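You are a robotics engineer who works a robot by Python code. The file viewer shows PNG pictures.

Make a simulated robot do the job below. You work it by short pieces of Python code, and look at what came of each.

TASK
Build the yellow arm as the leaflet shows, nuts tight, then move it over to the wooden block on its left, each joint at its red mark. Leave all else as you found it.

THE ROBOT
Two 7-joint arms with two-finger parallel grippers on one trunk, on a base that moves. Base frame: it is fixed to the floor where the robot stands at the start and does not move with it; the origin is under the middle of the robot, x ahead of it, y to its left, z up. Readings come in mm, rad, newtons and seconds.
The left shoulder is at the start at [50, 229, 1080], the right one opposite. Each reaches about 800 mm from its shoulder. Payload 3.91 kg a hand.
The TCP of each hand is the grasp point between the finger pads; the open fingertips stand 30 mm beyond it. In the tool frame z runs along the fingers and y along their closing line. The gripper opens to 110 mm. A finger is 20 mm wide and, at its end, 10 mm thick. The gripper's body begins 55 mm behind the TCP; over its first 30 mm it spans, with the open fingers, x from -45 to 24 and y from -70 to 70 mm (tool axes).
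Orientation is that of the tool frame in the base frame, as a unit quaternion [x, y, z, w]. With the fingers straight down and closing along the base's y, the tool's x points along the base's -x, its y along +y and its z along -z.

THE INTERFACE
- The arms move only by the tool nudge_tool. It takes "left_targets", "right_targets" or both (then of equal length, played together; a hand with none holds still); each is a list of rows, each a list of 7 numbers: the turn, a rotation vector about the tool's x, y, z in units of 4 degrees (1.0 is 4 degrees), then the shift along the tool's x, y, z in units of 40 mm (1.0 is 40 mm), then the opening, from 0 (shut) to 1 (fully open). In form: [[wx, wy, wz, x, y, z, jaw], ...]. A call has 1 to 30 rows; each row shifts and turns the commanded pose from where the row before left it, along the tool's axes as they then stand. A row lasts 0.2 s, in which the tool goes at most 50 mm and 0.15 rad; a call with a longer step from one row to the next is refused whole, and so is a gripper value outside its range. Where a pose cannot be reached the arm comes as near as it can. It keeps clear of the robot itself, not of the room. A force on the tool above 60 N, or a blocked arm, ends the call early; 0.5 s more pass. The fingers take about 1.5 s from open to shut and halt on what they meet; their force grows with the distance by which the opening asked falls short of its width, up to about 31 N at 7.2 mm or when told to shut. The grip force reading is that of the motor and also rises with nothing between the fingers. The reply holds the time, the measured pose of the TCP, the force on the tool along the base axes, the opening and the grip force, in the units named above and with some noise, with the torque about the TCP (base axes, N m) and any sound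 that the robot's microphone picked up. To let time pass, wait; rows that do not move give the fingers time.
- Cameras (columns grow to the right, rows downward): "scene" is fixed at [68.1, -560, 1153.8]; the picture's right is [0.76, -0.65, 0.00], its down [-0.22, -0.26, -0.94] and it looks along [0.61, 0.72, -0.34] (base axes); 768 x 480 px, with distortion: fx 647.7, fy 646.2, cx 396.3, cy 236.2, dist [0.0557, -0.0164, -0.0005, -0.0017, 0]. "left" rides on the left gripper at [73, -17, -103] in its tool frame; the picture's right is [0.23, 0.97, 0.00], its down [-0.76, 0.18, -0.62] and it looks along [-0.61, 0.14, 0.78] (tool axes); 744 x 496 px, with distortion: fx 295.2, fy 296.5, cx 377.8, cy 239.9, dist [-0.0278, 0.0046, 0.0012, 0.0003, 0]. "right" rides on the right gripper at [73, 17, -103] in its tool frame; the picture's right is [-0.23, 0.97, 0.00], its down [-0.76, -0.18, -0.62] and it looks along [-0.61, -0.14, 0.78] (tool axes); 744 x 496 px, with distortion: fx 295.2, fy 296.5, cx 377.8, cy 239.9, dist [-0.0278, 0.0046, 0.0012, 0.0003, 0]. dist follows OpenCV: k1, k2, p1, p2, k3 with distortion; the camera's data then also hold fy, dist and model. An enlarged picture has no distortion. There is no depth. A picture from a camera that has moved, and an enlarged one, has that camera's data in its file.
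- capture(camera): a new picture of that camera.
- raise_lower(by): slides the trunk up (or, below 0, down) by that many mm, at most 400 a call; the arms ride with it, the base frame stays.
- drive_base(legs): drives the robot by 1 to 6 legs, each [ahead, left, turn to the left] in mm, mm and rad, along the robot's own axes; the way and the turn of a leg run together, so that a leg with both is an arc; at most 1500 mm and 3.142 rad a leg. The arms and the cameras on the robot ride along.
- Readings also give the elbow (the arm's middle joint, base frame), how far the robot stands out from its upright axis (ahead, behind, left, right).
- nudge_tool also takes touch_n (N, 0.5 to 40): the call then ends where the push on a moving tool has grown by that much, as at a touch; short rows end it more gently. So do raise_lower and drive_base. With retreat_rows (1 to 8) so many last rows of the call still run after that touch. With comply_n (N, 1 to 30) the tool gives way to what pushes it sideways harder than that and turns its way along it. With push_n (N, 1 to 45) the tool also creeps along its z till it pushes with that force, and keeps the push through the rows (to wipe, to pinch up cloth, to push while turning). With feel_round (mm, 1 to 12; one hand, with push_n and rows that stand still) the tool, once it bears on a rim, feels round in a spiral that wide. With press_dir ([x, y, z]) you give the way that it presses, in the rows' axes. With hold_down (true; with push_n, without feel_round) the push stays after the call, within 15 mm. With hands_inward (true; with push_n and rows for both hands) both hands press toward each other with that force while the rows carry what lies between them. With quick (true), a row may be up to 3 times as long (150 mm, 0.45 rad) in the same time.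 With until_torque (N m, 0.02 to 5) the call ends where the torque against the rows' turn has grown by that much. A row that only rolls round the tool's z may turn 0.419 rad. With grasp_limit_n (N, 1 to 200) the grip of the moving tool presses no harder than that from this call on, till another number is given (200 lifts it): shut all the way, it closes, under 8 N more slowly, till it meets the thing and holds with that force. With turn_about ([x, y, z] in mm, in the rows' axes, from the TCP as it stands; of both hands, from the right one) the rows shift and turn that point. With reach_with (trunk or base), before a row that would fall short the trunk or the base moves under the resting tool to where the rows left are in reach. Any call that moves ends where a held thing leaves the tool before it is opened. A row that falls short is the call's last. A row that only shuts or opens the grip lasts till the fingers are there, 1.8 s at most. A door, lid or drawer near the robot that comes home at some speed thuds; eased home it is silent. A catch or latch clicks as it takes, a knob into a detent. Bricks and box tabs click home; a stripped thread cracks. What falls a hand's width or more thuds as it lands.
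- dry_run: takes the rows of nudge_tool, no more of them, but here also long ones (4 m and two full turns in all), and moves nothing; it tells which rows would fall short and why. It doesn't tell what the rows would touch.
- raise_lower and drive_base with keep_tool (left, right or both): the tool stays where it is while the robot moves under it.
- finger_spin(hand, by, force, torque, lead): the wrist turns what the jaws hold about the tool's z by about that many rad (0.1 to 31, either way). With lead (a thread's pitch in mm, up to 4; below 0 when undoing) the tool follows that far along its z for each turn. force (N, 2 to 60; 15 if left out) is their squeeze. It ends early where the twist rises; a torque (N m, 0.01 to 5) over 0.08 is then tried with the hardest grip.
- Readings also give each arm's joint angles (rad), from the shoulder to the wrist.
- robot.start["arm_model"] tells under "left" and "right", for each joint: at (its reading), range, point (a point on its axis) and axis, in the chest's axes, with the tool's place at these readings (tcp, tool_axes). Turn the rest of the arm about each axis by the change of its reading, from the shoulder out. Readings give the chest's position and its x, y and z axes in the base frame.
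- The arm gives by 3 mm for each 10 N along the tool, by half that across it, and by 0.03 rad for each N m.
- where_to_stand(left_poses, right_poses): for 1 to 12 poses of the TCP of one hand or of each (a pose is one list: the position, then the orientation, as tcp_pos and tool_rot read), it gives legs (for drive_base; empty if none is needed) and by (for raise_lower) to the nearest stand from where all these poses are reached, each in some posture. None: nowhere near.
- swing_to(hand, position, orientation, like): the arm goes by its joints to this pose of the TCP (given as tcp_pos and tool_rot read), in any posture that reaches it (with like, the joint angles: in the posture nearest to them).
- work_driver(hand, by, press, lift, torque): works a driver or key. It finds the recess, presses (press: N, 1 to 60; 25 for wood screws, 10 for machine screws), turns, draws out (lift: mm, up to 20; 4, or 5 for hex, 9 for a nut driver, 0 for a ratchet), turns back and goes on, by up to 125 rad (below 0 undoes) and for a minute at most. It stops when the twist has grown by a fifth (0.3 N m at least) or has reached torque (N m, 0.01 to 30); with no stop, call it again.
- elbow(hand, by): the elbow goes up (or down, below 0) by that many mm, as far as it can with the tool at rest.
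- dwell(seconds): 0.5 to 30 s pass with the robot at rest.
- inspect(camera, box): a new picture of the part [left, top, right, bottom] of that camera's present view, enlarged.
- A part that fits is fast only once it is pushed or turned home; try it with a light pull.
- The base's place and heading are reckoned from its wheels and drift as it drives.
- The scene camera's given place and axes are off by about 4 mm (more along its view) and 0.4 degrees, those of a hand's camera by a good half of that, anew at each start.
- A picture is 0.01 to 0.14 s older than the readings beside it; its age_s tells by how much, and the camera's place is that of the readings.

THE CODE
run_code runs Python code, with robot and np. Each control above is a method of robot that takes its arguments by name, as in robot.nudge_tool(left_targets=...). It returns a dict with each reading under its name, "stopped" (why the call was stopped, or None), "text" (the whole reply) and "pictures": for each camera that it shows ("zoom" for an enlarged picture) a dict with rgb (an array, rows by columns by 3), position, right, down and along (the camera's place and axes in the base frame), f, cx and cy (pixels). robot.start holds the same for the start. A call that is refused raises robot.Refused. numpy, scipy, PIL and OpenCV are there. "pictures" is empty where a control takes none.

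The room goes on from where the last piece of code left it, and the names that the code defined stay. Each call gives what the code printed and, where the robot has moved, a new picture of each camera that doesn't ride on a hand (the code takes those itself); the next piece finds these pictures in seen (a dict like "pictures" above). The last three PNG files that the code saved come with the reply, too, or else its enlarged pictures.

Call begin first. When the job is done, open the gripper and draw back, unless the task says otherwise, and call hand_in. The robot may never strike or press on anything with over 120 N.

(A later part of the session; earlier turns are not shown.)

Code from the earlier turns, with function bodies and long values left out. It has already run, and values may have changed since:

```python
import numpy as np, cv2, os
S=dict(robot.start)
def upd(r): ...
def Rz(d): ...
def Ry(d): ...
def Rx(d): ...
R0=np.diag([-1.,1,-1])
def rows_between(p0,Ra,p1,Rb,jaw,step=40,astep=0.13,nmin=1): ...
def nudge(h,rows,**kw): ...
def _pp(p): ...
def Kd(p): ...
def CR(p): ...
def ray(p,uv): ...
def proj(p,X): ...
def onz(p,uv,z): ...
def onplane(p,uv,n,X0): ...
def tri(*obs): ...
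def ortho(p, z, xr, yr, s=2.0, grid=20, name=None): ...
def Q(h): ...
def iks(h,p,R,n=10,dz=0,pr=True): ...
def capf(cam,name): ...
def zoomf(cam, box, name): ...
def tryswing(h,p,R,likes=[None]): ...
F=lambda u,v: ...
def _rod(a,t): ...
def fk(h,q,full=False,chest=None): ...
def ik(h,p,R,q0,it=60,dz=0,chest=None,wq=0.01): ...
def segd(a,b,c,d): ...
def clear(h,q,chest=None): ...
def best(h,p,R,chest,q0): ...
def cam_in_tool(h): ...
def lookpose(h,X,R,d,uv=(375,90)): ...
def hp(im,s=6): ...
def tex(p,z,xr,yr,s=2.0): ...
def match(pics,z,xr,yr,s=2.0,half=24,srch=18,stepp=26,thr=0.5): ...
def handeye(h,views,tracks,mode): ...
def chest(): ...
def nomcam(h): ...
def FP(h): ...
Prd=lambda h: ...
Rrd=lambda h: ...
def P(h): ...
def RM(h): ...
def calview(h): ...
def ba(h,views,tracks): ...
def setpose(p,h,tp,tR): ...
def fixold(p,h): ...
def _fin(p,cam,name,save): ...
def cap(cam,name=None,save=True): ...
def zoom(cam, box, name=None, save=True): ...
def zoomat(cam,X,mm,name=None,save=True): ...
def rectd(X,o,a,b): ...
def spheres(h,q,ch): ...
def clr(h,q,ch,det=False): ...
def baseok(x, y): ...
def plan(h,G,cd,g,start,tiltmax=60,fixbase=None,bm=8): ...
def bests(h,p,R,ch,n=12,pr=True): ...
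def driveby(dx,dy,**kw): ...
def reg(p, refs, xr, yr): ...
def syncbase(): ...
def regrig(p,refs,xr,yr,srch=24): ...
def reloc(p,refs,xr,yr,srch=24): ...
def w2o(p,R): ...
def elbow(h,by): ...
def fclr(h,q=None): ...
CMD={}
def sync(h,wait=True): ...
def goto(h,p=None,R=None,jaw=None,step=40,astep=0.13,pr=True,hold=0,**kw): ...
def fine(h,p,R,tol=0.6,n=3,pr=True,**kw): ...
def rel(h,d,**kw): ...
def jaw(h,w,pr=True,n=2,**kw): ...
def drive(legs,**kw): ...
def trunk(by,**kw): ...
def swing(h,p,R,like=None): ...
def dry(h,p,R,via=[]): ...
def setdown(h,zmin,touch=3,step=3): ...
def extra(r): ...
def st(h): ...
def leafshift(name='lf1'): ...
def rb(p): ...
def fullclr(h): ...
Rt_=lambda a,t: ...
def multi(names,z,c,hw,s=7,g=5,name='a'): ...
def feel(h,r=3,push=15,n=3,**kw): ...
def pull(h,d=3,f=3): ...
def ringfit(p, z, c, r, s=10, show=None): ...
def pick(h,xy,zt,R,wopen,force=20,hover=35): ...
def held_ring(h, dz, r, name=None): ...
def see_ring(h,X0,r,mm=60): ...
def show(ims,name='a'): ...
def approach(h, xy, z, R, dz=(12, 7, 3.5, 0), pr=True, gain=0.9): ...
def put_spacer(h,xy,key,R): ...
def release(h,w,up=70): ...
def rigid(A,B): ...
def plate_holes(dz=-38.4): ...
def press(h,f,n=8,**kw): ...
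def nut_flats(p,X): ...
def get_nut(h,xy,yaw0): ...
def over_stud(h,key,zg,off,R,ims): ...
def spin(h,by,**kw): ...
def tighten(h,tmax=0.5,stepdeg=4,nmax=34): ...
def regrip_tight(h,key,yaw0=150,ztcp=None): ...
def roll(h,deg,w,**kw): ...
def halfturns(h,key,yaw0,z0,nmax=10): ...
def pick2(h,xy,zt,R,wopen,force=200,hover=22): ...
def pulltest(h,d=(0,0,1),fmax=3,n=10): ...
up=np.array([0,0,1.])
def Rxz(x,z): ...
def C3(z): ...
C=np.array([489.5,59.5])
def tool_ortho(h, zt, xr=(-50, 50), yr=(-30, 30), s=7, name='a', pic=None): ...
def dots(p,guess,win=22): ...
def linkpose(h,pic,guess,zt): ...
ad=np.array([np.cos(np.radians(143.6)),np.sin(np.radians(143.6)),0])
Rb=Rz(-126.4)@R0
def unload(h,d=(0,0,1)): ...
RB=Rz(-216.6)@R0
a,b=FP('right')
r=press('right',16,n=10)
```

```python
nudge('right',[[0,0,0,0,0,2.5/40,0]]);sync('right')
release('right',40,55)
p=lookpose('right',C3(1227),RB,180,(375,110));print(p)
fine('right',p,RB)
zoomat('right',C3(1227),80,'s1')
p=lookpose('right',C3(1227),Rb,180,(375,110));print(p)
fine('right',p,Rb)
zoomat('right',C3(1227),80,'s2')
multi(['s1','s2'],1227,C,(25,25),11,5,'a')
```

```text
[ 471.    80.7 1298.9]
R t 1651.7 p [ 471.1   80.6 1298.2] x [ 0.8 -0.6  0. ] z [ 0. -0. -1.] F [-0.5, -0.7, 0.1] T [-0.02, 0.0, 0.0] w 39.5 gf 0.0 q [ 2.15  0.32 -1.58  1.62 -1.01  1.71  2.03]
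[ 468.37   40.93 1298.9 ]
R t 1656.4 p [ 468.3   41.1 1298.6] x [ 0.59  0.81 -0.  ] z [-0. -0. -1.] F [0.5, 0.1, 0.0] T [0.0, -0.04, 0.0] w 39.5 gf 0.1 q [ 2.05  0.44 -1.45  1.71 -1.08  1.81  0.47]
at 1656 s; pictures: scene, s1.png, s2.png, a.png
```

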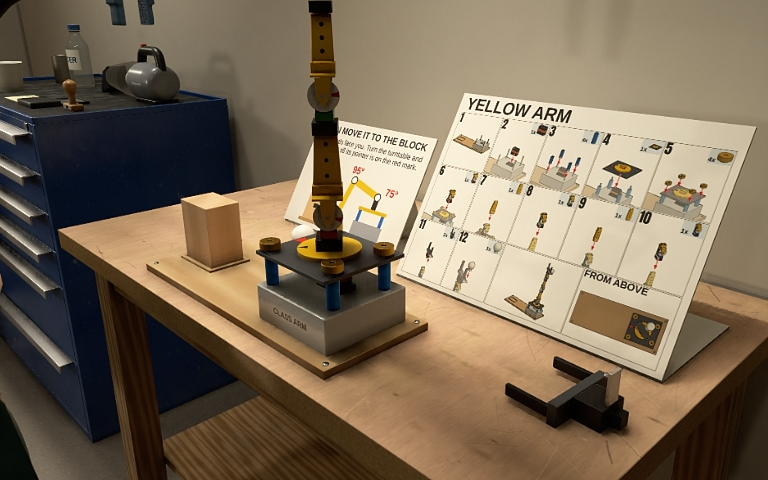

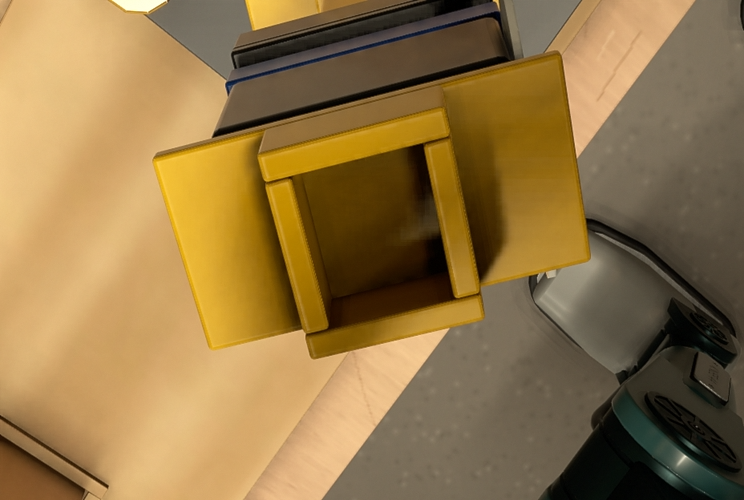

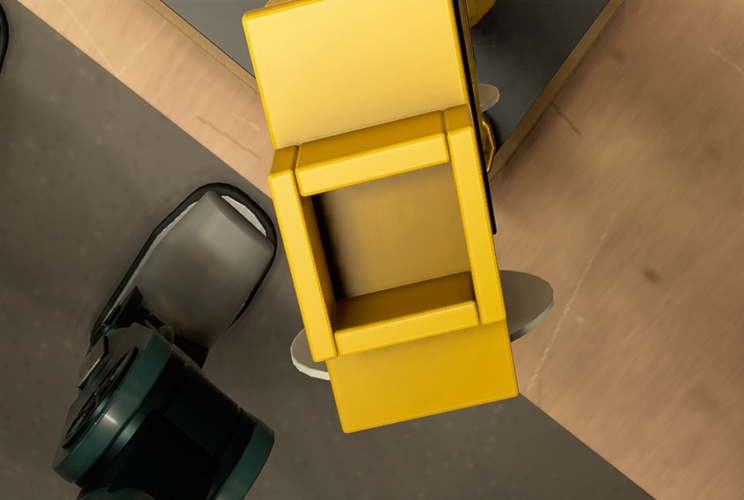

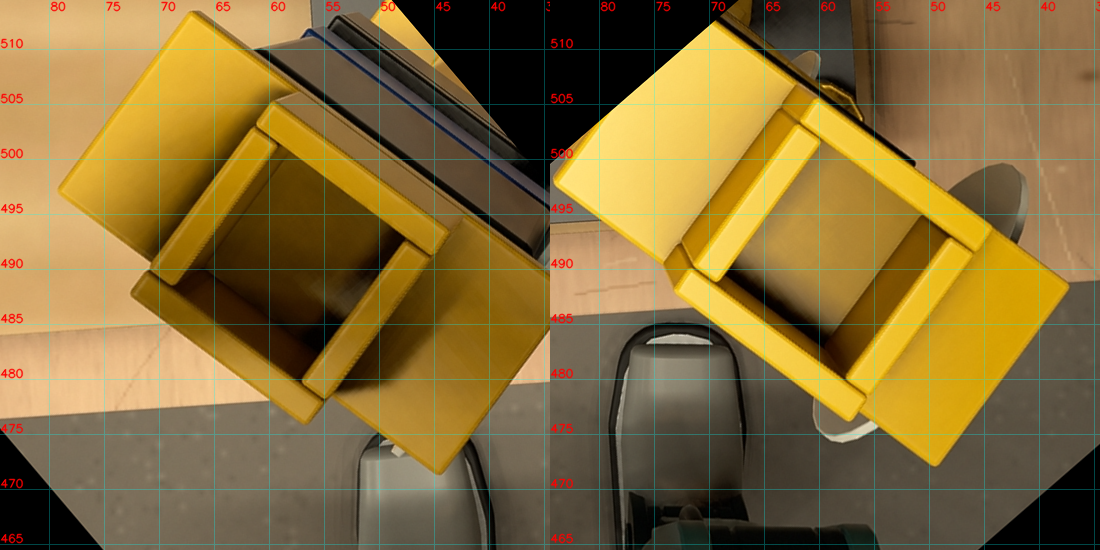

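```python
CB=np.array([490.8,58.5])
Rc=Rz(-90)@R0
goto('right',[540,-150,1290],Rc,step=30,pr=False)
goto('right',[570,-260,1000],Rc,step=30)
X=np.array([585,-250,785.])
p=lookpose('right',X,Rc,240,(375,110));print(p)
fine('right',p,Rc)
zoomat('right',X,200,'s1')
Rc=Rz(-180)@R0
p=lookpose('right',X,Rc,240,(375,110));print(p)
fine('right',p,Rc)
zoomat('right',X,200,'s2')
Rc=Rz(-10)@R0
goto('right',None,Rz(-90)@R0,pr=False)
p=lookpose('right',X,Rc,240,(375,110));print(p)
fine('right',p,Rc)
zoomat('right',X,200,'s3')
```

```text
R t 1661.0 p [ 570.8 -259.6  997.6] x [ 0.  1. -0.] z [-0. -0. -1.] F [0.8, 1.2, -1.1] T [0.0, -0.03, -0.01] w 39.5 gf 0.0 q [ 1.64  1.09 -1.93  1.62 -1.55  1.27 -1.  ]
[ 582.89 -262.56  914.88]
R t 1663.7 p [ 583.7 -262.2  914.9] x [ 0.01  1.   -0.  ] z [ 0. -0. -1.] F [-1.0, -1.1, -0.3] T [-0.03, -0.02, 0.01] w 39.5 gf 0.1 q [ 1.46  0.98 -1.97  1.43 -1.57  1.07 -1.04]
[ 572.44 -247.89  914.88]
R t 1668.5 p [ 572.2 -249.3  914.4] x [ 1. -0.  0.] z [ 0. -0. -1.] F [0.3, -0.7, -0.7] T [-0.03, 0.01, -0.03] w 39.5 gf 0.1 q [ 1.47  0.99 -1.99  1.5  -1.6   1.07  0.59]
[ 597.   -254.26  914.88]
R t 1675.6 p [ 597.6 -253.   915.9] x [-0.98  0.18  0.  ] z [-0. -0. -1.] F [0.3, 0.0, 0.7] T [0.04, -0.01, -0.03] w 39.5 gf 0.1 q [ 1.45  0.93 -1.95  1.37 -1.55  1.1  -2.45]
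at 1676 s; pictures: scene, s1.png, s2.png, s3.png
```

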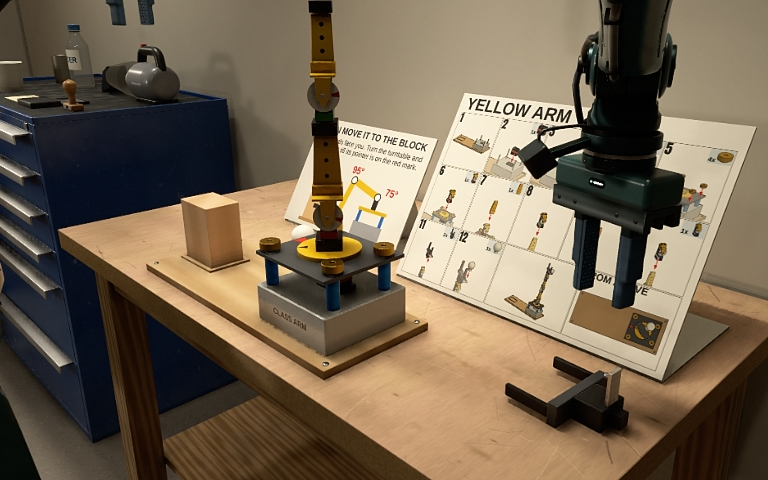

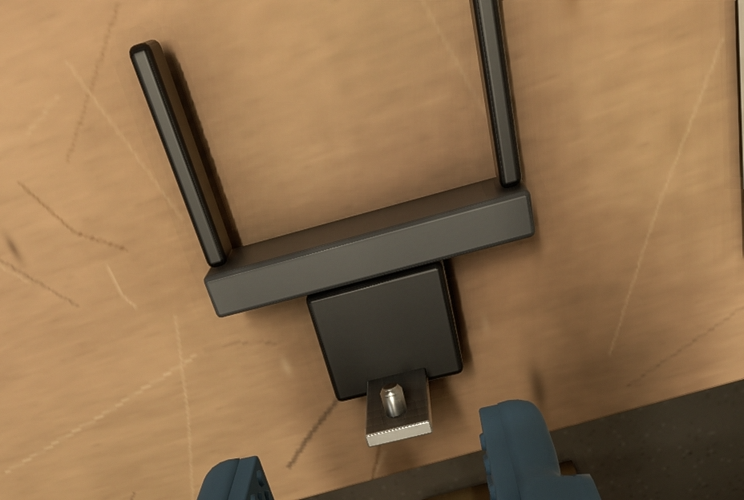

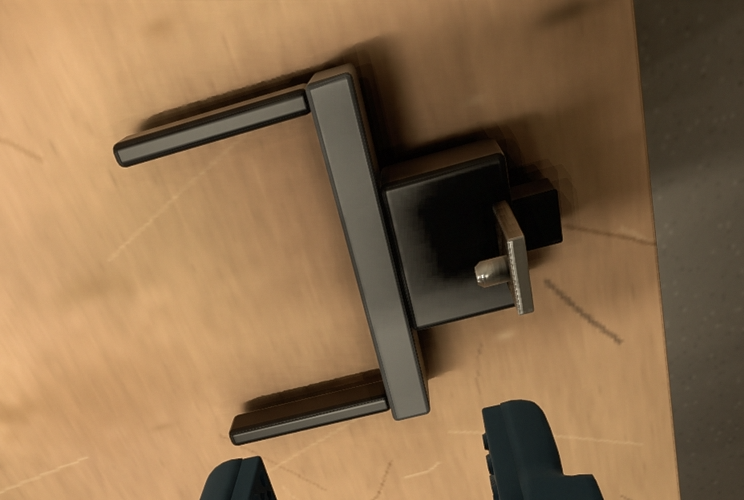

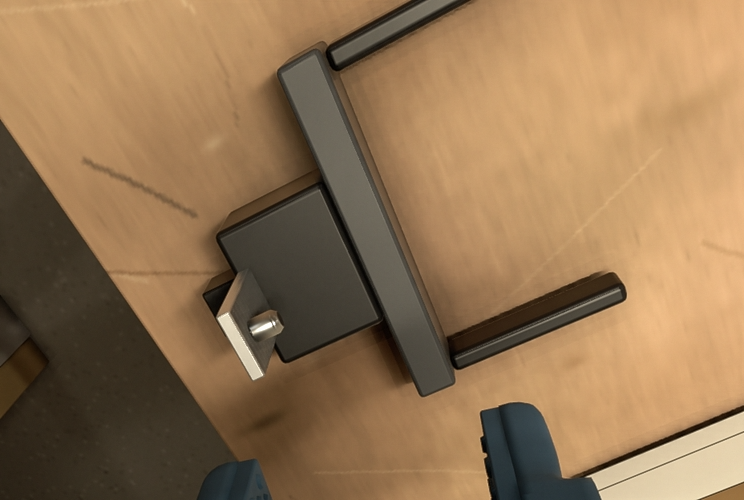

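```python
F={'body tenon -x':[('s1',(339,401)),('s3',(216,237))],
'body tenon +x':[('s1',(463,372)),('s2',(504,152)),('s3',(284,363))],
'body bar -x':[('s1',(307,298)),('s2',(417,328)),('s3',(321,181))],
'body bar +x':[('s1',(443,263)),('s2',(385,184)),('s3',(382,319))],
'bar ten -x':[('s1',(220,318)),('s2',(430,414)),('s3',(277,70))],
'bar ten +x':[('s1',(535,235)),('s2',(350,73)),('s3',(420,397))],
'bar fin -x':[('s1',(204,281)),('s2',(395,421)),('s3',(314,50))],
'bar fin +x':[('s1',(529,193)),('s2',(308,83)),('s3',(455,383))],
'brk ten -x':[('s1',(370,447)),('s2',(533,311)),('s3',(216,318))],
'brk ten +x':[('s1',(432,432)),('s2',(523,237)),('s3',(253,380))],
'brk fin -x':[('s1',(367,434)),('s2',(520,315)),('s3',(226,312))],
'brk fin +x':[('s1',(430,420)),('s2',(508,240)),('s3',(263,374))],
'pin tip':[('s1',(391,392)),('s2',(480,274)),('s3',(279,321))],
'fin tip -x':[('s1',(139,48)),('s2',(230,440))],
'fin tip +x':[('s2',(115,156)),('s3',(626,293))],
'tenon -x':[('s2',(563,243)),('s3',(203,293))]}
G={}
for k,v in F.items():
    X,e=tri(*v);G[k]=X;print(k,X.round(1),e.round(1))
print(onz('s2',(558,190),G['tenon -x'][2]))
multi(['s1','s2','s3'],G['body bar -x'][2],[585,-250],(55,60),3.4,10,'a')
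zoom('scene',[490,330,650,440],'b')
```

```text
body tenon -x [ 564.  -287.9  785. ] [0.7 0.7]
body tenon +x [ 602.5 -287.7  784.8] [0.8 0.5 1. ]
body bar -x [ 562.9 -256.5  783.3] [0.7 0.8 1.1]
body bar +x [ 602.2 -256.1  783.5] [0.9 1.  1.1]
bar ten -x [ 537.  -255.2  786. ] [1.2 0.8 1.1]
bar ten +x [ 627.9 -254.   785.7] [0.8 0.5 0.7]
bar fin -x [ 536.8 -244.6  786.2] [0.7 0.3 0.5]
bar fin +x [ 628.  -243.2  785.1] [0.8 0.5 1.1]
brk ten -x [ 574.4 -286.8  822.2] [0.8 0.4 0.7]
brk ten +x [ 591.6 -286.4  822.1] [0.7 0.5 0.8]
brk fin -x [ 574.2 -283.6  821.6] [0.9 0.7 0.4]
brk fin +x [ 591.5 -283.2  821.4] [0.8 0.4 0.6]
pin tip [ 583.  -275.8  814.3] [0.9 0.4 1.2]
fin tip -x [ 540.9 -191.3  782.9] [0.5 0.5]
fin tip +x [ 623.4 -188.7  779.9] [0.7 0.7]
tenon -x [ 575.8 -300.5  780.5] [0.8 0.8]
[ 589.16 -301.24  780.46]
at 1676 s; pictures: a.png, b.png
```

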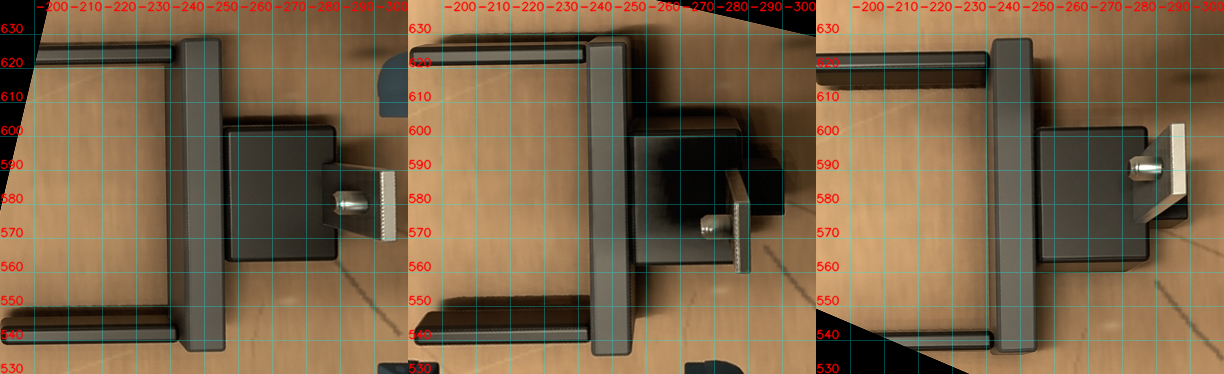

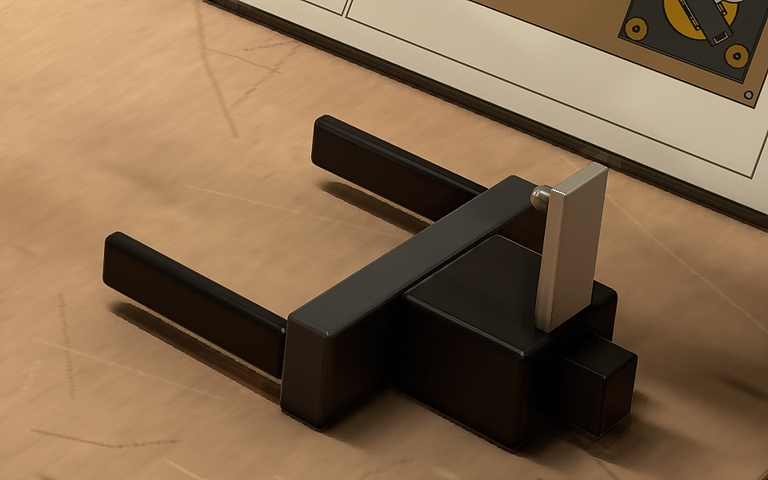

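```python
RG=Rxz(up,ad)
pG=np.array([CB[0],CB[1],1227+28.5])-ad*18.5
for dz in (0,-100): print(dz);iks('right',pG+[0,0,10],RG,12,dz)
goto('right',[575,-200,960],Rz(-90)@R0,pr=False)
zoom('scene',[560,265,680,365],'a')
zoom('scene',[430,225,530,305],'b')
```

```text
0
   [ 1.51  0.51 -1.49  1.24 -0.07  1.73 -1.54] margin 0.28 elbow [ 430.41 -260.95 1258.74]
   [ 1.76  0.47 -1.93  1.23  0.21  1.75 -1.78] margin 0.26 elbow [ 430.47 -252.95 1320.86]
   [ 0.99  0.13 -0.38  1.24 -0.81  2.01 -0.95] margin 0.00 elbow [ 413.18 -163.25 1121.93]
   [ 1.2   0.4  -0.92  1.24 -0.43  1.81 -1.24] margin 0.20 elbow [ 424.86 -234.09 1180.01]
-100
   [ 1.65  0.48 -1.4   1.19  0.03  1.74 -1.35] margin 0.27 elbow [ 432.81 -253.19 1201.3 ]
   [ 1.93  0.46 -1.91  1.19  0.35  1.79 -1.61] margin 0.22 elbow [ 420.29 -248.35 1269.15]
   [ 1.17  0.02 -0.22  1.19 -0.82  2.01 -0.71] margin 0.00 elbow [ 437.03 -131.16 1073.14]
   [ 1.36  0.35 -0.83  1.19 -0.36  1.79 -1.05] margin 0.22 elbow [ 440.79 -219.56 1126.91]
   [ 1.89  0.47 -1.84  1.19 -2.83 -1.78  1.57] margin 0.03 elbow [ 422.18 -251.25 1259.79]
at 1678 s; pictures: scene, a.png, b.png
```

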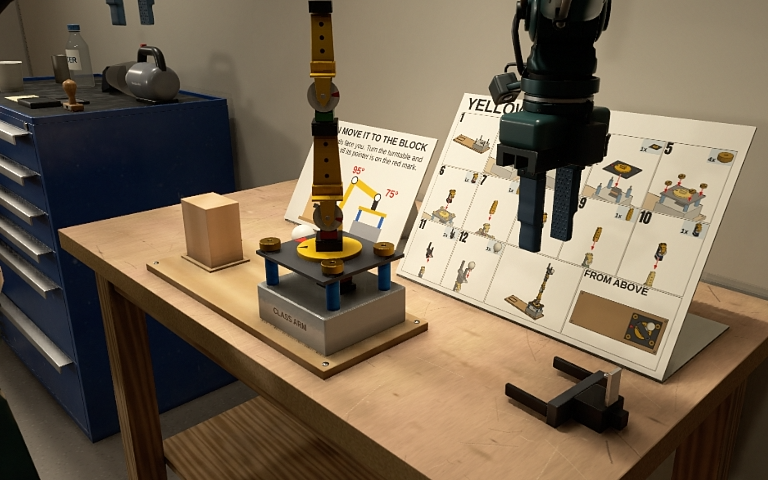

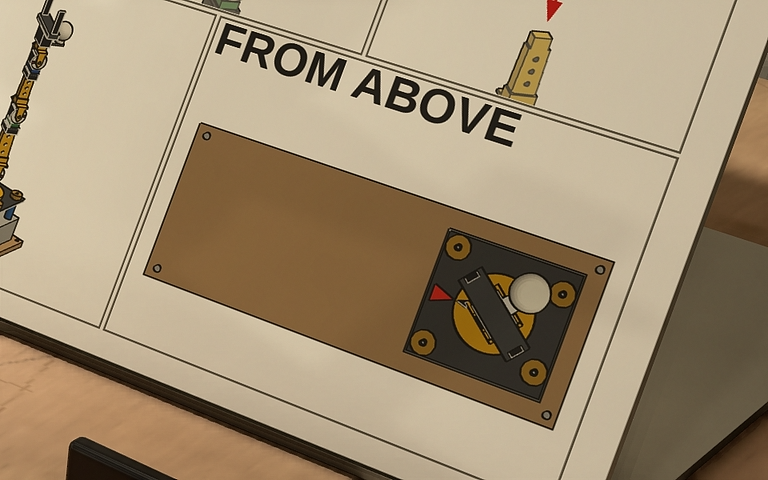

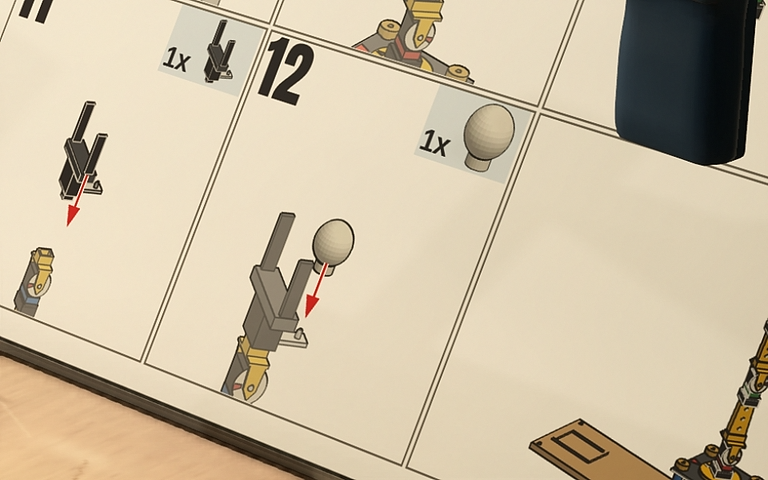

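```python
Rg=Rz(-89.4)@R0
goto('right',[582.9,-272,870],Rg,jaw=60/110,step=25)
pick2('right',(582.9,-272),792.5,Rg,60,hover=40)
a,b=FP('right');print('tenon end in tool',b.T@(np.array([583,-300.6,772.5])-a))
cap('right','r1')
zoom('scene',[490,330,650,440],'b')
```

```text
R t 1680.0 p [ 583.  -270.1  868.2] x [-0.01  1.   -0.  ] z [-0. -0. -1.] F [0.3, -0.8, 0.2] T [-0.02, -0.03, 0.0] w 59.4 gf 0.0 q [ 1.36  0.92 -1.98  1.32 -1.56  0.98 -1.1 ]
approach errs [[0.5, -0.6, 2.2], [-1.0, 1.2, -1.1], [1.0, 0.6, 0.2]] rot [ 0.24 -0.15 -0.05]
R t 1686.5 p [ 582.5 -272.5  792.4] x [-0.01  1.   -0.  ] z [ 0. -0. -1.] F [-0.1, -0.1, -1.0] T [-0.02, -0.02, 0.01] w 39.4 gf 30.9 q [ 1.17  0.8  -1.96  1.09 -1.52  0.85 -1.2 ]
tenon end in tool [-28.01   0.19  19.98]
at 1687 s; pictures: scene, r1.png, b.png
```

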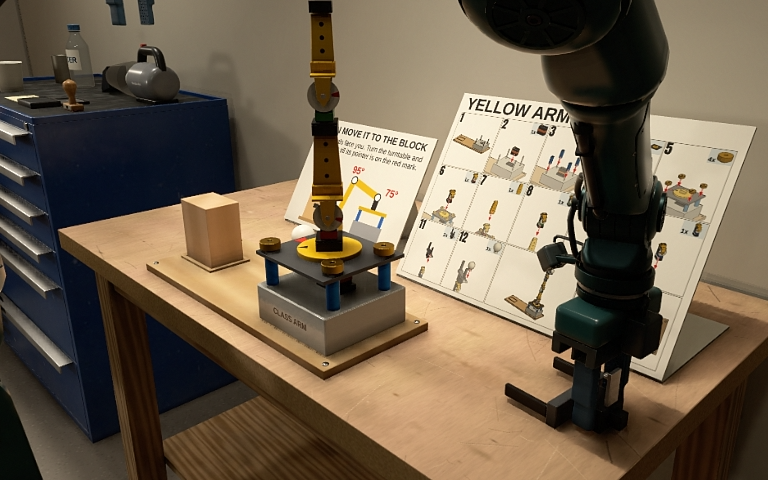

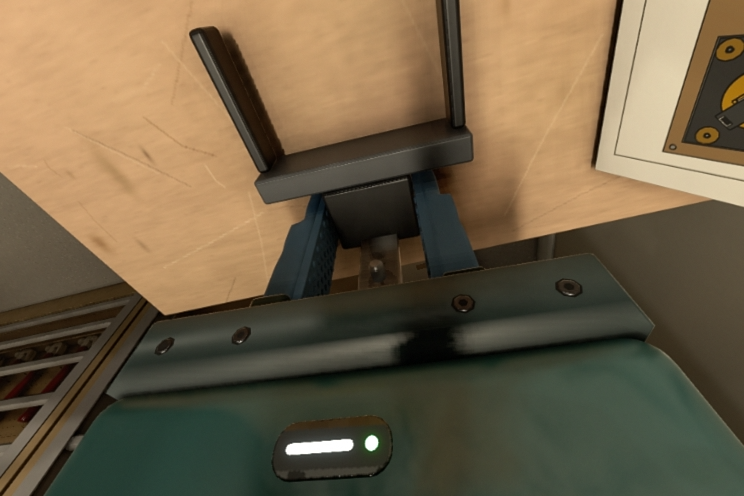

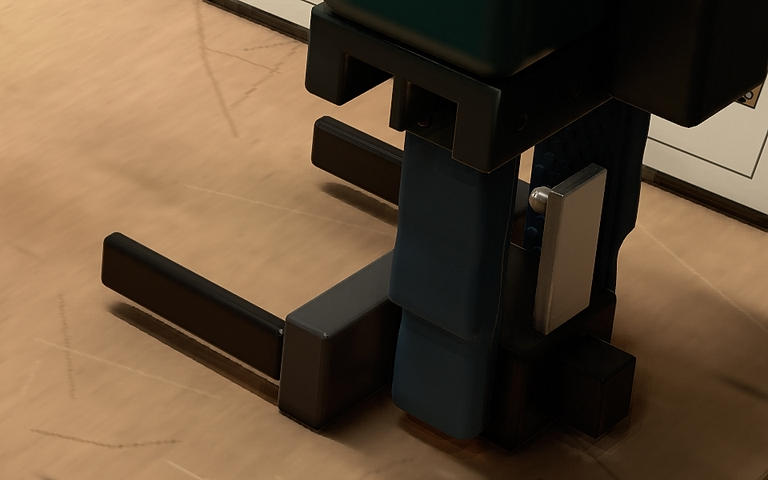

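```python
rel('right',[0,0,20],step=5,pr=False)
goto('right',[570,-250,1000],step=25,pr=False)
cap('right','r2')
Rg2=Rz(-36.4)@R0
pw=np.array([540,-140,1270.])
goto('right',[540,-160,1200],Rg2,step=25)
dry('right',pw,RG,via=[(pw,Rg2@Ry(45))])
for t in (30,60,90):
    goto('right',pw,Rg2@Ry(t),astep=0.08,step=20);print(S['right_elbow'])
    if S['stopped']: break
cap('right','r3')
pG=np.array([CB[0],CB[1],1227+28.0])-ad*20
dry('right',pG+[0,0,-12],RG,via=[(pG+[0,0,20],RG)])
```

```text
R t 1692.6 p [ 540.1 -159.7 1199.6] x [-0.81  0.59  0.  ] z [-0.  0. -1.] F [0.4, -0.1, -0.6] T [0.01, 0.0, 0.04] w 39.4 gf 31.3 q [ 1.97  0.97 -1.72  1.79 -1.31  1.7  -1.63]
4 right hand would fall short: row 3, 4 (row 3: joint 3, 6 at its end (1 is at the shoulder); short by 2.0 mm and 0.175 rad; no clear posture reaches the last pose from here; it does with the base 100.0 mm ahead and 0.0 to the left; it does with the tool turned by [0.105, 0.14, -0.192] rad about the base axes; with reach_with the robot looks for a place from which the rows are in reach)
R t 1694.5 p [ 540.3 -140.4 1270.2] x [-0.7   0.51  0.5 ] z [-0.41  0.3  -0.86] F [0.3, 0.1, -0.1] T [-0.03, -0.02, 0.02] w 39.4 gf 31.1 q [ 1.95  0.82 -1.65  1.35 -0.83  1.96 -1.75]
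[364.5, -346.8, 1356.8]
R t 1696.3 p [ 540.7 -139.7 1271.3] x [-0.44  0.32  0.84] z [-0.68  0.49 -0.55] F [-0.1, -0.7, -0.4] T [-0.02, -0.03, 0.02] w 39.4 gf 31.4 q [ 2.21  0.57 -2.54  1.1  -0.04  2.01 -2.18] right hand out of reach, approached as far as the arm can: row 7 (row 7: joint 3, 6 at its end (1 is at the shoulder); short by 0.0 mm and 0.052 rad)
[375.5, -290.3, 1421.8]
R t 1696.8 p [ 539.6 -140.3 1270.8] x [-0.44  0.32  0.84] z [-0.68  0.5  -0.54] F [0.0, 1.0, -0.9] T [-0.05, -0.03, -0.04] w 39.4 gf 30.7 q [ 2.21  0.58 -2.54  1.1  -0.04  2.01 -2.18] right hand out of reach, approached as far as the arm can: row 1 (row 1: joint 3, 6 at its end (1 is at the shoulder); short by 1.0 mm and 0.07 rad)
[373.4, -290.6, 1423.3]
4 every row is in reach
at 1697 s; pictures: scene, r2.png, r3.png
```

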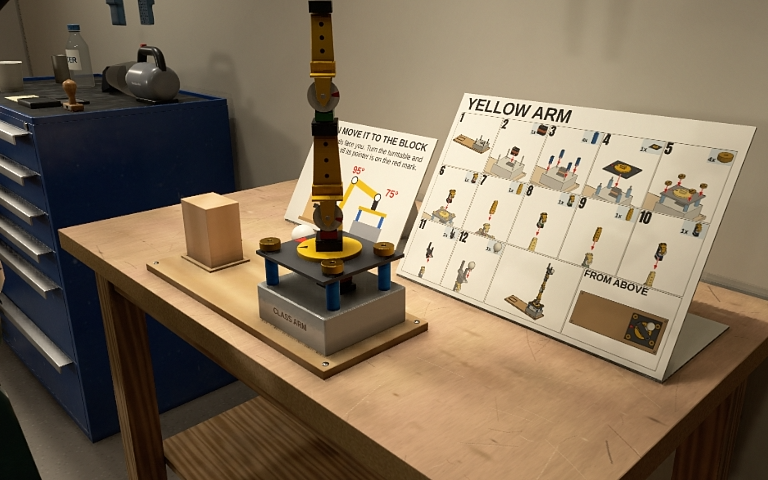

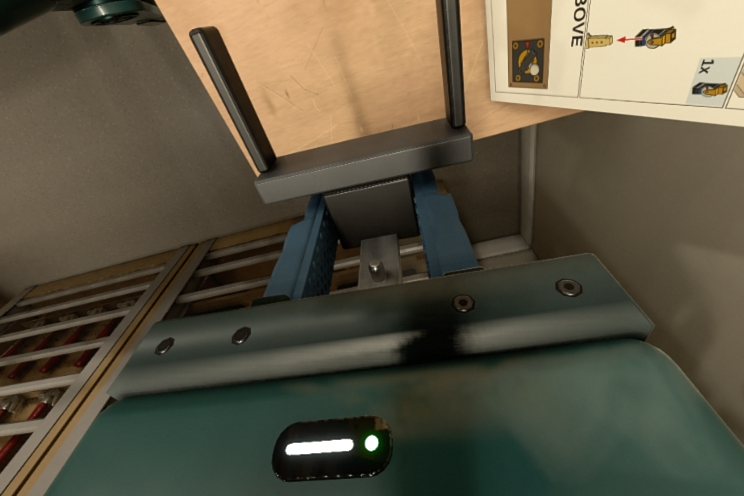

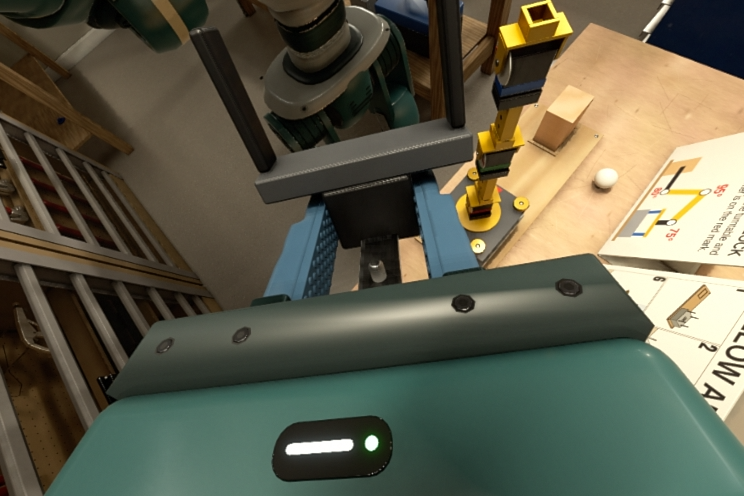

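```python
sync('right')
goto('right',[520,-40,1300],Rg2@Ry(75),step=20,astep=0.06)
goto('right',pG+[0,0,30],RG,step=20,astep=0.06);print(S['right_elbow'])
approach('right',pG[:2],pG[2]+5,RG,dz=(15,8,4,0));st('right')
cap('right','r1')
zoomat('right',np.array([CB[0],CB[1],1227]),80,'s1')
```

```text
R t 1699.2 p [ 519.8  -39.8 1299.9] x [-0.2   0.16  0.97] z [-0.78  0.57 -0.26] F [0.7, -0.6, -0.2] T [0.0, 0.0, 0.03] w 39.4 gf 31.5 q [ 2.01  0.58 -2.13  1.19  0.12  1.92 -1.81]
R t 1700.7 p [ 508.7   45.5 1286.7] x [ 0.01 -0.    1.  ] z [-0.8  0.6  0. ] F [-1.7, -0.5, -1.0] T [0.03, -0.03, 0.0] w 39.4 gf 30.9 q [ 1.85  0.46 -2.05  1.23  0.32  1.78 -1.8 ]
[424.8, -253.5, 1344.3]
approach errs [[-2.8, 2.0, -1.2], [0.8, -0.3, -0.2], [0.6, -0.2, 0.2], [-0.0, 0.1, 0.6]] rot [-0.01 -0.28 -0.32]
R t 1703.2 p [ 506.9   46.6 1259.4] x [ 0.01 -0.    1.  ] z [-0.81  0.59  0.  ] F [-0.1, -0.5, -0.1] T [-0.02, -0.03, -0.01] w 39.4 gf 30.9 q [ 1.8   0.46 -2.05  1.23  0.28  1.77 -1.84]
at 1703 s; pictures: scene, r1.png, s1.png
```

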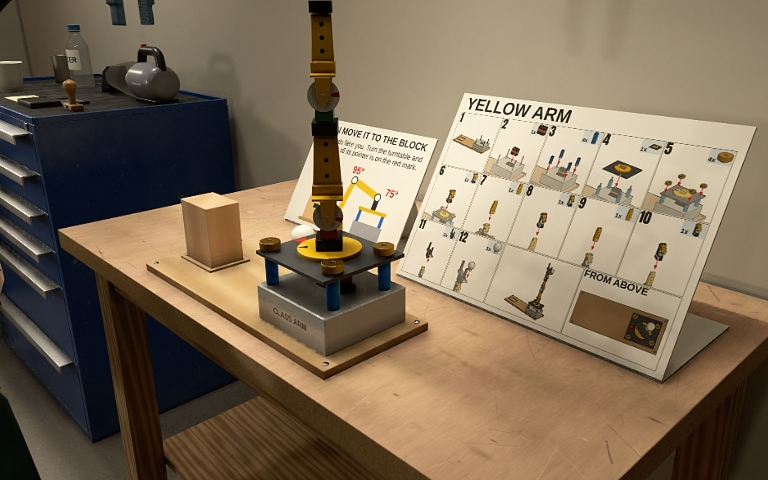

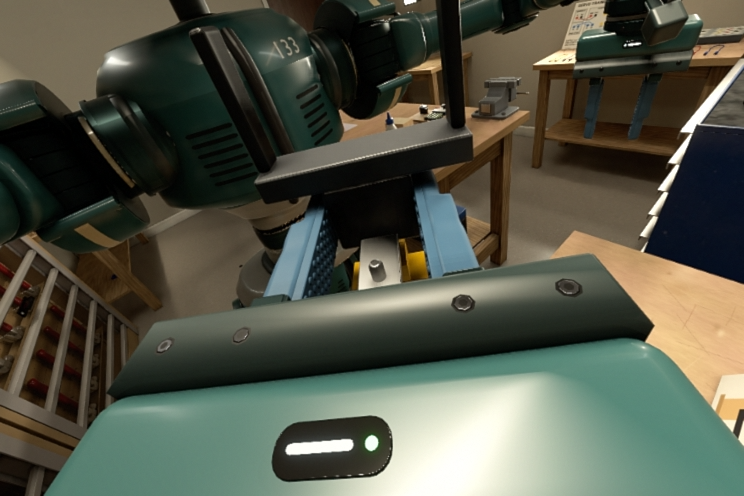

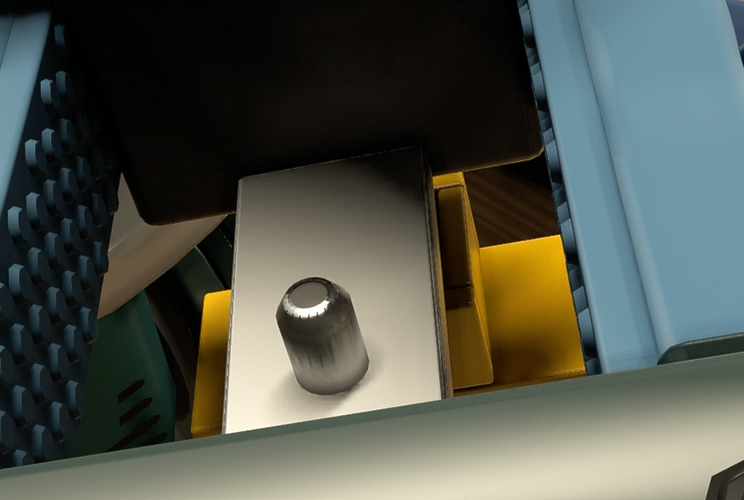

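```python
a,b=FP('right')
for z in (1226,1227,1228):
  for nm,uv in [('near outer',(475,304)),('far outer',(464,172))]:
    X=onz('s1',uv,z);print(z,nm,X.round(1),(b.T@(X-a)).round(2))
for nm,uv,zt in [('body corner-',(146,226),7.6),('body corner+',(545,155),7.6),('brk root-',(238,179),7.6),('brk root+',(423,146),7.6)]:
    print(nm,(b.T@(onplane('s1',uv,b[:,2],a+b[:,2]*zt)-a)).round(2))
for nm,uv,xt in [('pin top',(307,294),-3),('pin base',(333,366),-11)]:
    print(nm,(b.T@(onplane('s1',uv,b[:,0],a+b[:,0]*xt)-a)).round(2))
```

```text
1226 near outer [ 504.6   60.9 1226. ] [-33.4   10.24  10.19]
1226 far outer [ 487.3   74.  1226. ] [-33.48  10.72  31.9 ]
1227 near outer [ 505.5   60.3 1227. ] [-32.39  10.33   9.13]
1227 far outer [ 488.4   73.3 1227. ] [-32.48  10.8   30.64]
1228 near outer [ 506.4   59.7 1228. ] [-31.39  10.41   8.07]
1228 far outer [ 489.5   72.7 1228. ] [-31.47  10.87  29.37]
body corner- [-13.83 -18.47   7.6 ]
body corner+ [-13.89  19.77   7.6 ]
brk root- [-10.27  -8.45   7.6 ]
brk root+ [-10.35   9.03   7.6 ]
pin top [ -3.     0.05 -17.81]
pin base [-11.     0.28 -17.84]
at 1703 s; pictures: none, as the robot has not moved
```

```python
r=goto('right',CMD['right'][0]+[0,0,-15],step=1.5,touch_n=3);print(r['stopped'],extra(r))
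zoomat('right',np.array([CB[0],CB[1],1227]),80,'s2')
```

```text
R t 1704.9 p [ 506.7   46.8 1254.3] x [ 0.01 -0.    1.  ] z [-0.81  0.59  0.  ] F [0.1, 0.1, 0.9] T [0.0, 0.02, 0.03] w 39.4 gf 30.9 q [ 1.79  0.46 -2.04  1.23  0.27  1.77 -1.85] STOP: touch
stopped in row 6 (right hand): the force on the tool changed by as much as was asked; the commanded pose now lies on the row's line, as far along as the tool got []
at 1705 s; pictures: scene, s2.png
```

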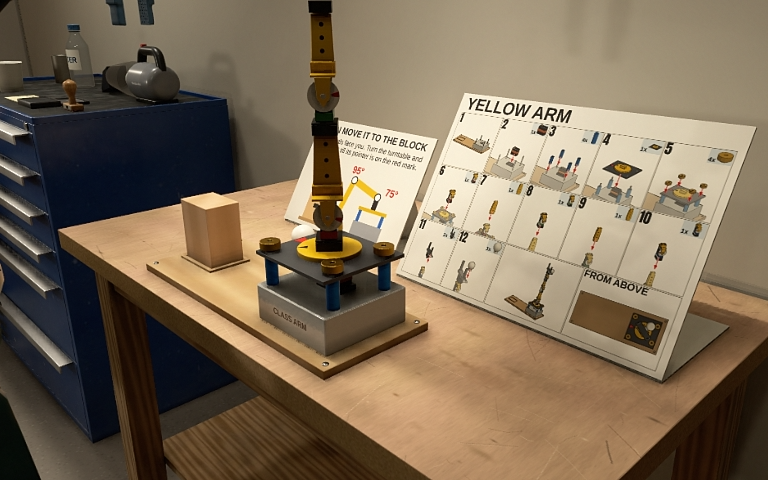

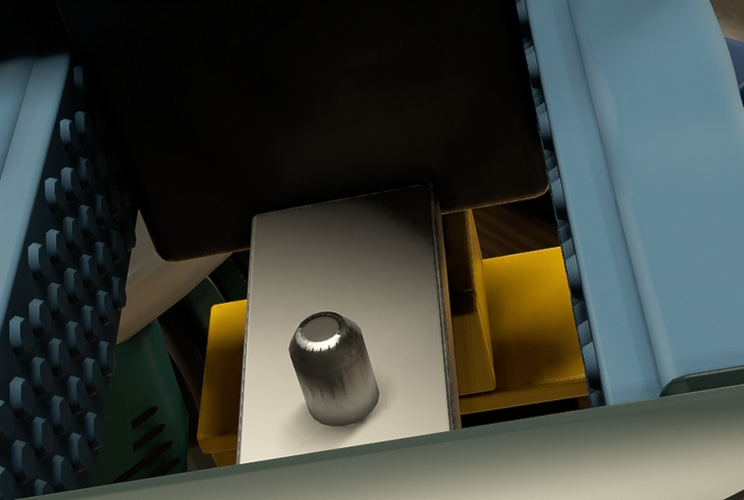

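```python
r=feel('right',2,15,press_dir=[-1,0,0])
zoomat('right',np.array([CB[0],CB[1],1227]),80,'s2')
```

```text
R t 1708.3 p [ 508.9   46.3 1242.6] x [ 0.02 -0.01  1.  ] z [-0.81  0.59  0.03] F [0.7, -0.5, 0.4] T [0.05, 0.06, -0.01] w 39.4 gf 30.8 q [ 1.75  0.45 -2.02  1.21  0.26  1.78 -1.85] STOP: stopped in row 3 (right hand): it sank and bears again, or is held from two sides; the commanded pose is now the measured one the right tool went since the first touch: [2.4, -0.9, -12.0] heard: snap
   mean [0.42, -0.45, 7.07]
at 1708 s; pictures: scene, s2.png
```

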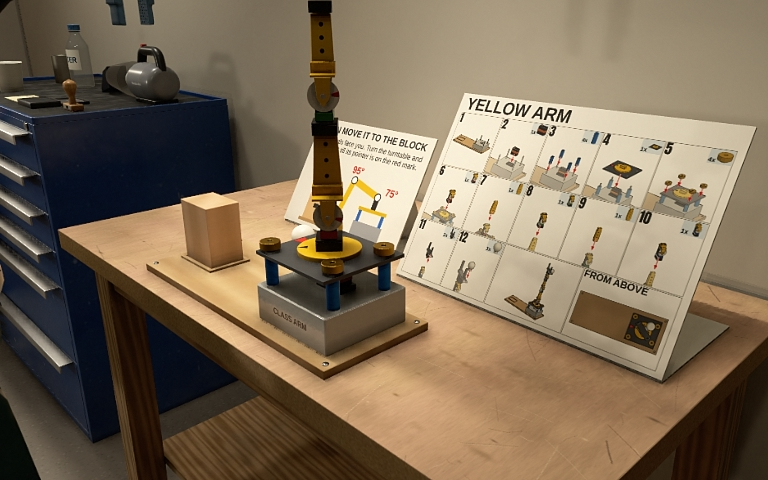

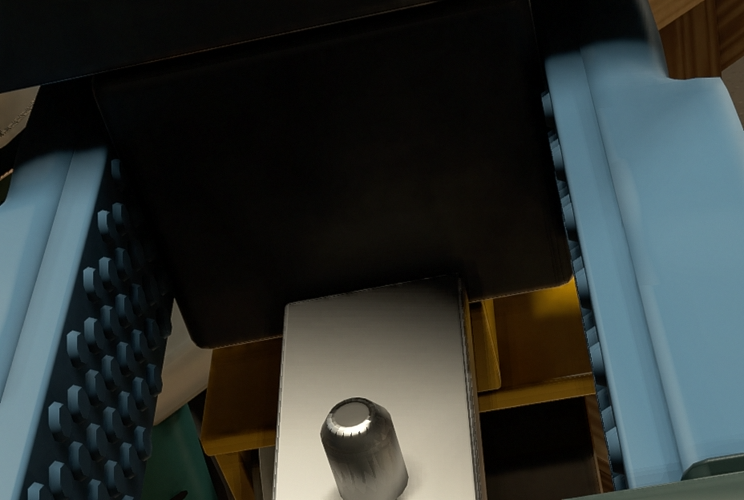

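```python
pulltest('right')
nudge('right',[[0,0,0,-1.2/40,0,0,0]]);sync('right')
jaw('right',66)
p1=P('right')-ad*75
dry('right',p1,RG)
goto('right',p1,RG,step=10,touch_n=4)
cap('right','r1')
Xp=np.array([CB[0],CB[1],1238])-ad*40
zoomat('right',Xp,100,'s1')
```

```text
0 [-0.6  0.1 -0.1] [-0.3 -0.5 -0.4] []
1 [-0.6 -0.2  0.2] [ 0.1  0.4 -3.7] []
R t 1711.6 p [ 508.2   46.5 1242.8] x [ 0.02 -0.01  1.  ] z [-0.81  0.59  0.02] F [-0.1, -0.1, 0.3] T [-0.01, 0.01, -0.04] w 66.0 gf 0.0 q [ 1.75  0.45 -2.02  1.21  0.26  1.78 -1.86]
1 right hand would fall short: row 1 (row 1: joint 6 at its end (1 is at the shoulder); short by 7.0 mm and 0.0 rad; no clear posture reaches the last pose from here; it does with the base 100.0 mm ahead and 0.0 to the left; it does with the tool turned by [0.105, 0.14, -0.192] rad about the base axes; with reach_with the robot looks for a place from which the rows are in reach)
R t 1715.1 p [ 563.5    6.3 1244.4] x [ 0. -0.  1.] z [-0.8  0.6  0. ] F [0.2, -0.1, -0.4] T [-0.02, -0.02, 0.01] w 66.0 gf 0.0 q [ 1.53  0.41 -1.61  0.85 -0.02  2.01 -1.64] right hand out of reach, approached as far as the arm can: row 8 (row 8: joint 6 at its end (1 is at the shoulder); short by 8.0 mm and 0.0 rad)
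at 1715 s; pictures: scene, r1.png, s1.png
```

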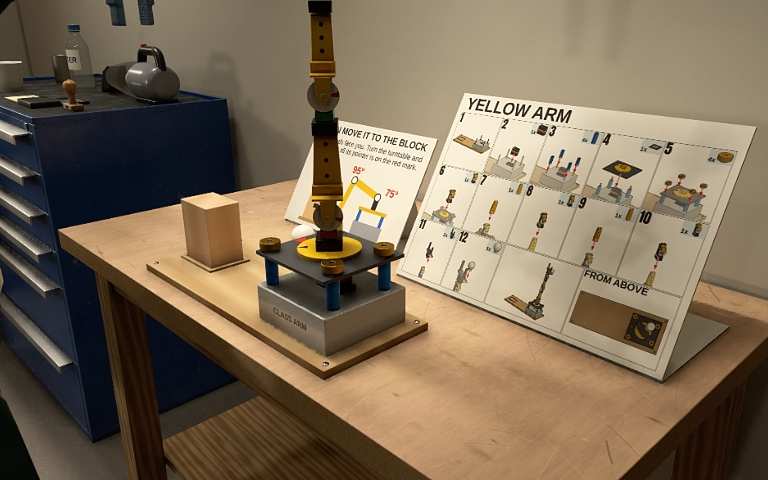

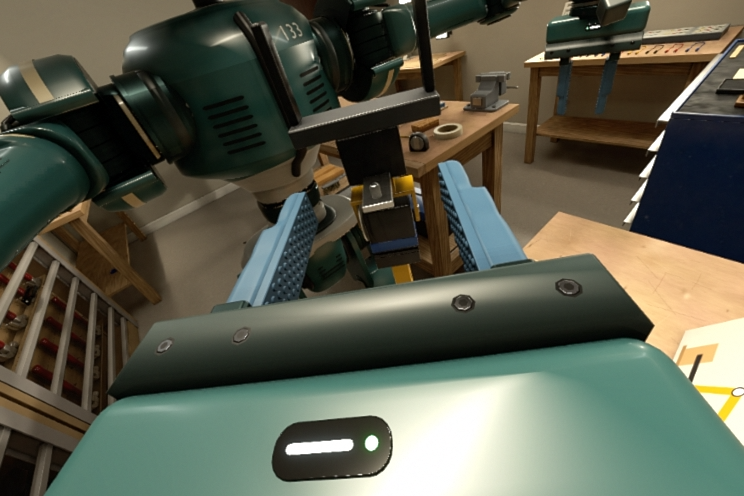

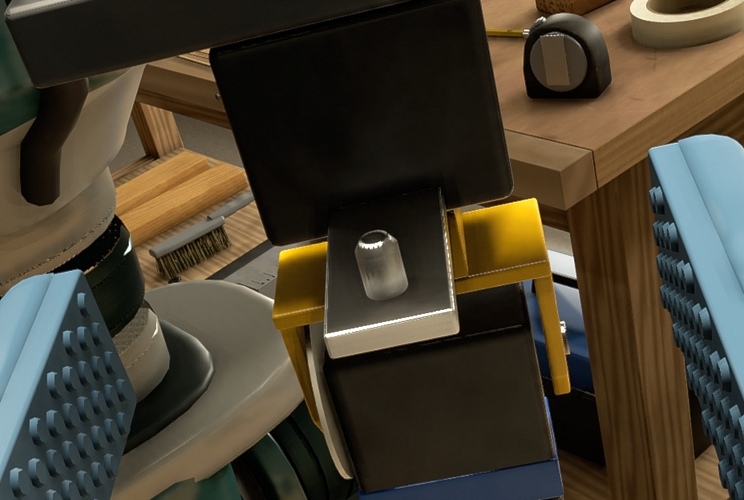

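```python
def dr(a): return np.array([np.cos(np.radians(a)),np.sin(np.radians(a)),0.])
sync('right')
goto('right',[575,-25,1244],Rxz(up,dr(130)),step=12,astep=0.05)
RA=Rxz(up,dr(80))
goto('right',[560,-90,1230],RA,step=20,astep=0.08,jaw=0.0,grasp_limit_n=10)
sync('left')
X=np.array([617,328,785.])
Rc=Rz(110)@R0
p=lookpose('left',X,Rc,220,(375,110));print(p)
goto('left',[560,380,1000],Rc,step=35,jaw=60/110)
fine('left',p,Rc)
zoomat('left',X,100,'s1')
Rc=Rz(180)@R0
p=lookpose('left',X,Rc,220,(375,110));print(p)
fine('left',p,Rc)
zoomat('left',X,100,'s2')
p=lookpose('left',X,Rz(270)@R0,200,(375,225));print(p)
```

```text
R t 1717.0 p [ 573.5  -25.7 1244.3] x [-0.  0.  1.] z [-0.65  0.76 -0.  ] F [0.2, -0.8, 0.6] T [-0.01, -0.02, -0.01] w 66.0 gf 0.1 q [ 1.53  0.61 -1.59  1.01 -0.02  1.81 -1.63]
R t 1719.7 p [ 558.4  -91.1 1227.4] x [-0.  0.  1.] z [ 0.17  0.98 -0.  ] F [-0.5, 0.5, 0.5] T [0.02, 0.01, 0.0] w 26.9 gf 0.2 q [ 1.42  1.28 -1.55  1.81  0.03  0.82 -1.71]
[603.25 342.88 894.53]
L t 1722.2 p [ 560.1  378.1 1000.5] x [ 0.34 -0.94 -0.  ] z [-0.  0. -1.] F [0.2, -0.2, -0.5] T [-0.02, 0.0, -0.01] w 60.4 gf 0.0 q [ 1.43  0.87 -1.63  1.6  -1.67  1.41 -0.53]
L t 1724.9 p [602.4 343.3 893.7] x [ 0.34 -0.94 -0.  ] z [-0.  0. -1.] F [-0.7, 0.2, 0.2] T [-0.01, 0.0, 0.0] w 60.4 gf 0.1 q [ 1.25  0.61 -1.67  1.24 -1.74  1.23 -0.6 ]
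[598.32 320.17 894.53]
L t 1728.8 p [597.8 320.9 893.6] x [ 1.  0. -0.] z [-0. -0. -1.] F [0.7, 0.3, -0.1] T [0.01, -0.01, -0.02] w 60.4 gf 0.1 q [ 1.23  0.58 -1.64  1.26 -1.77  1.25  0.68]
[611.07 367.91 844.5 ]
at 1729 s; pictures: scene, s1.png, s2.png
```

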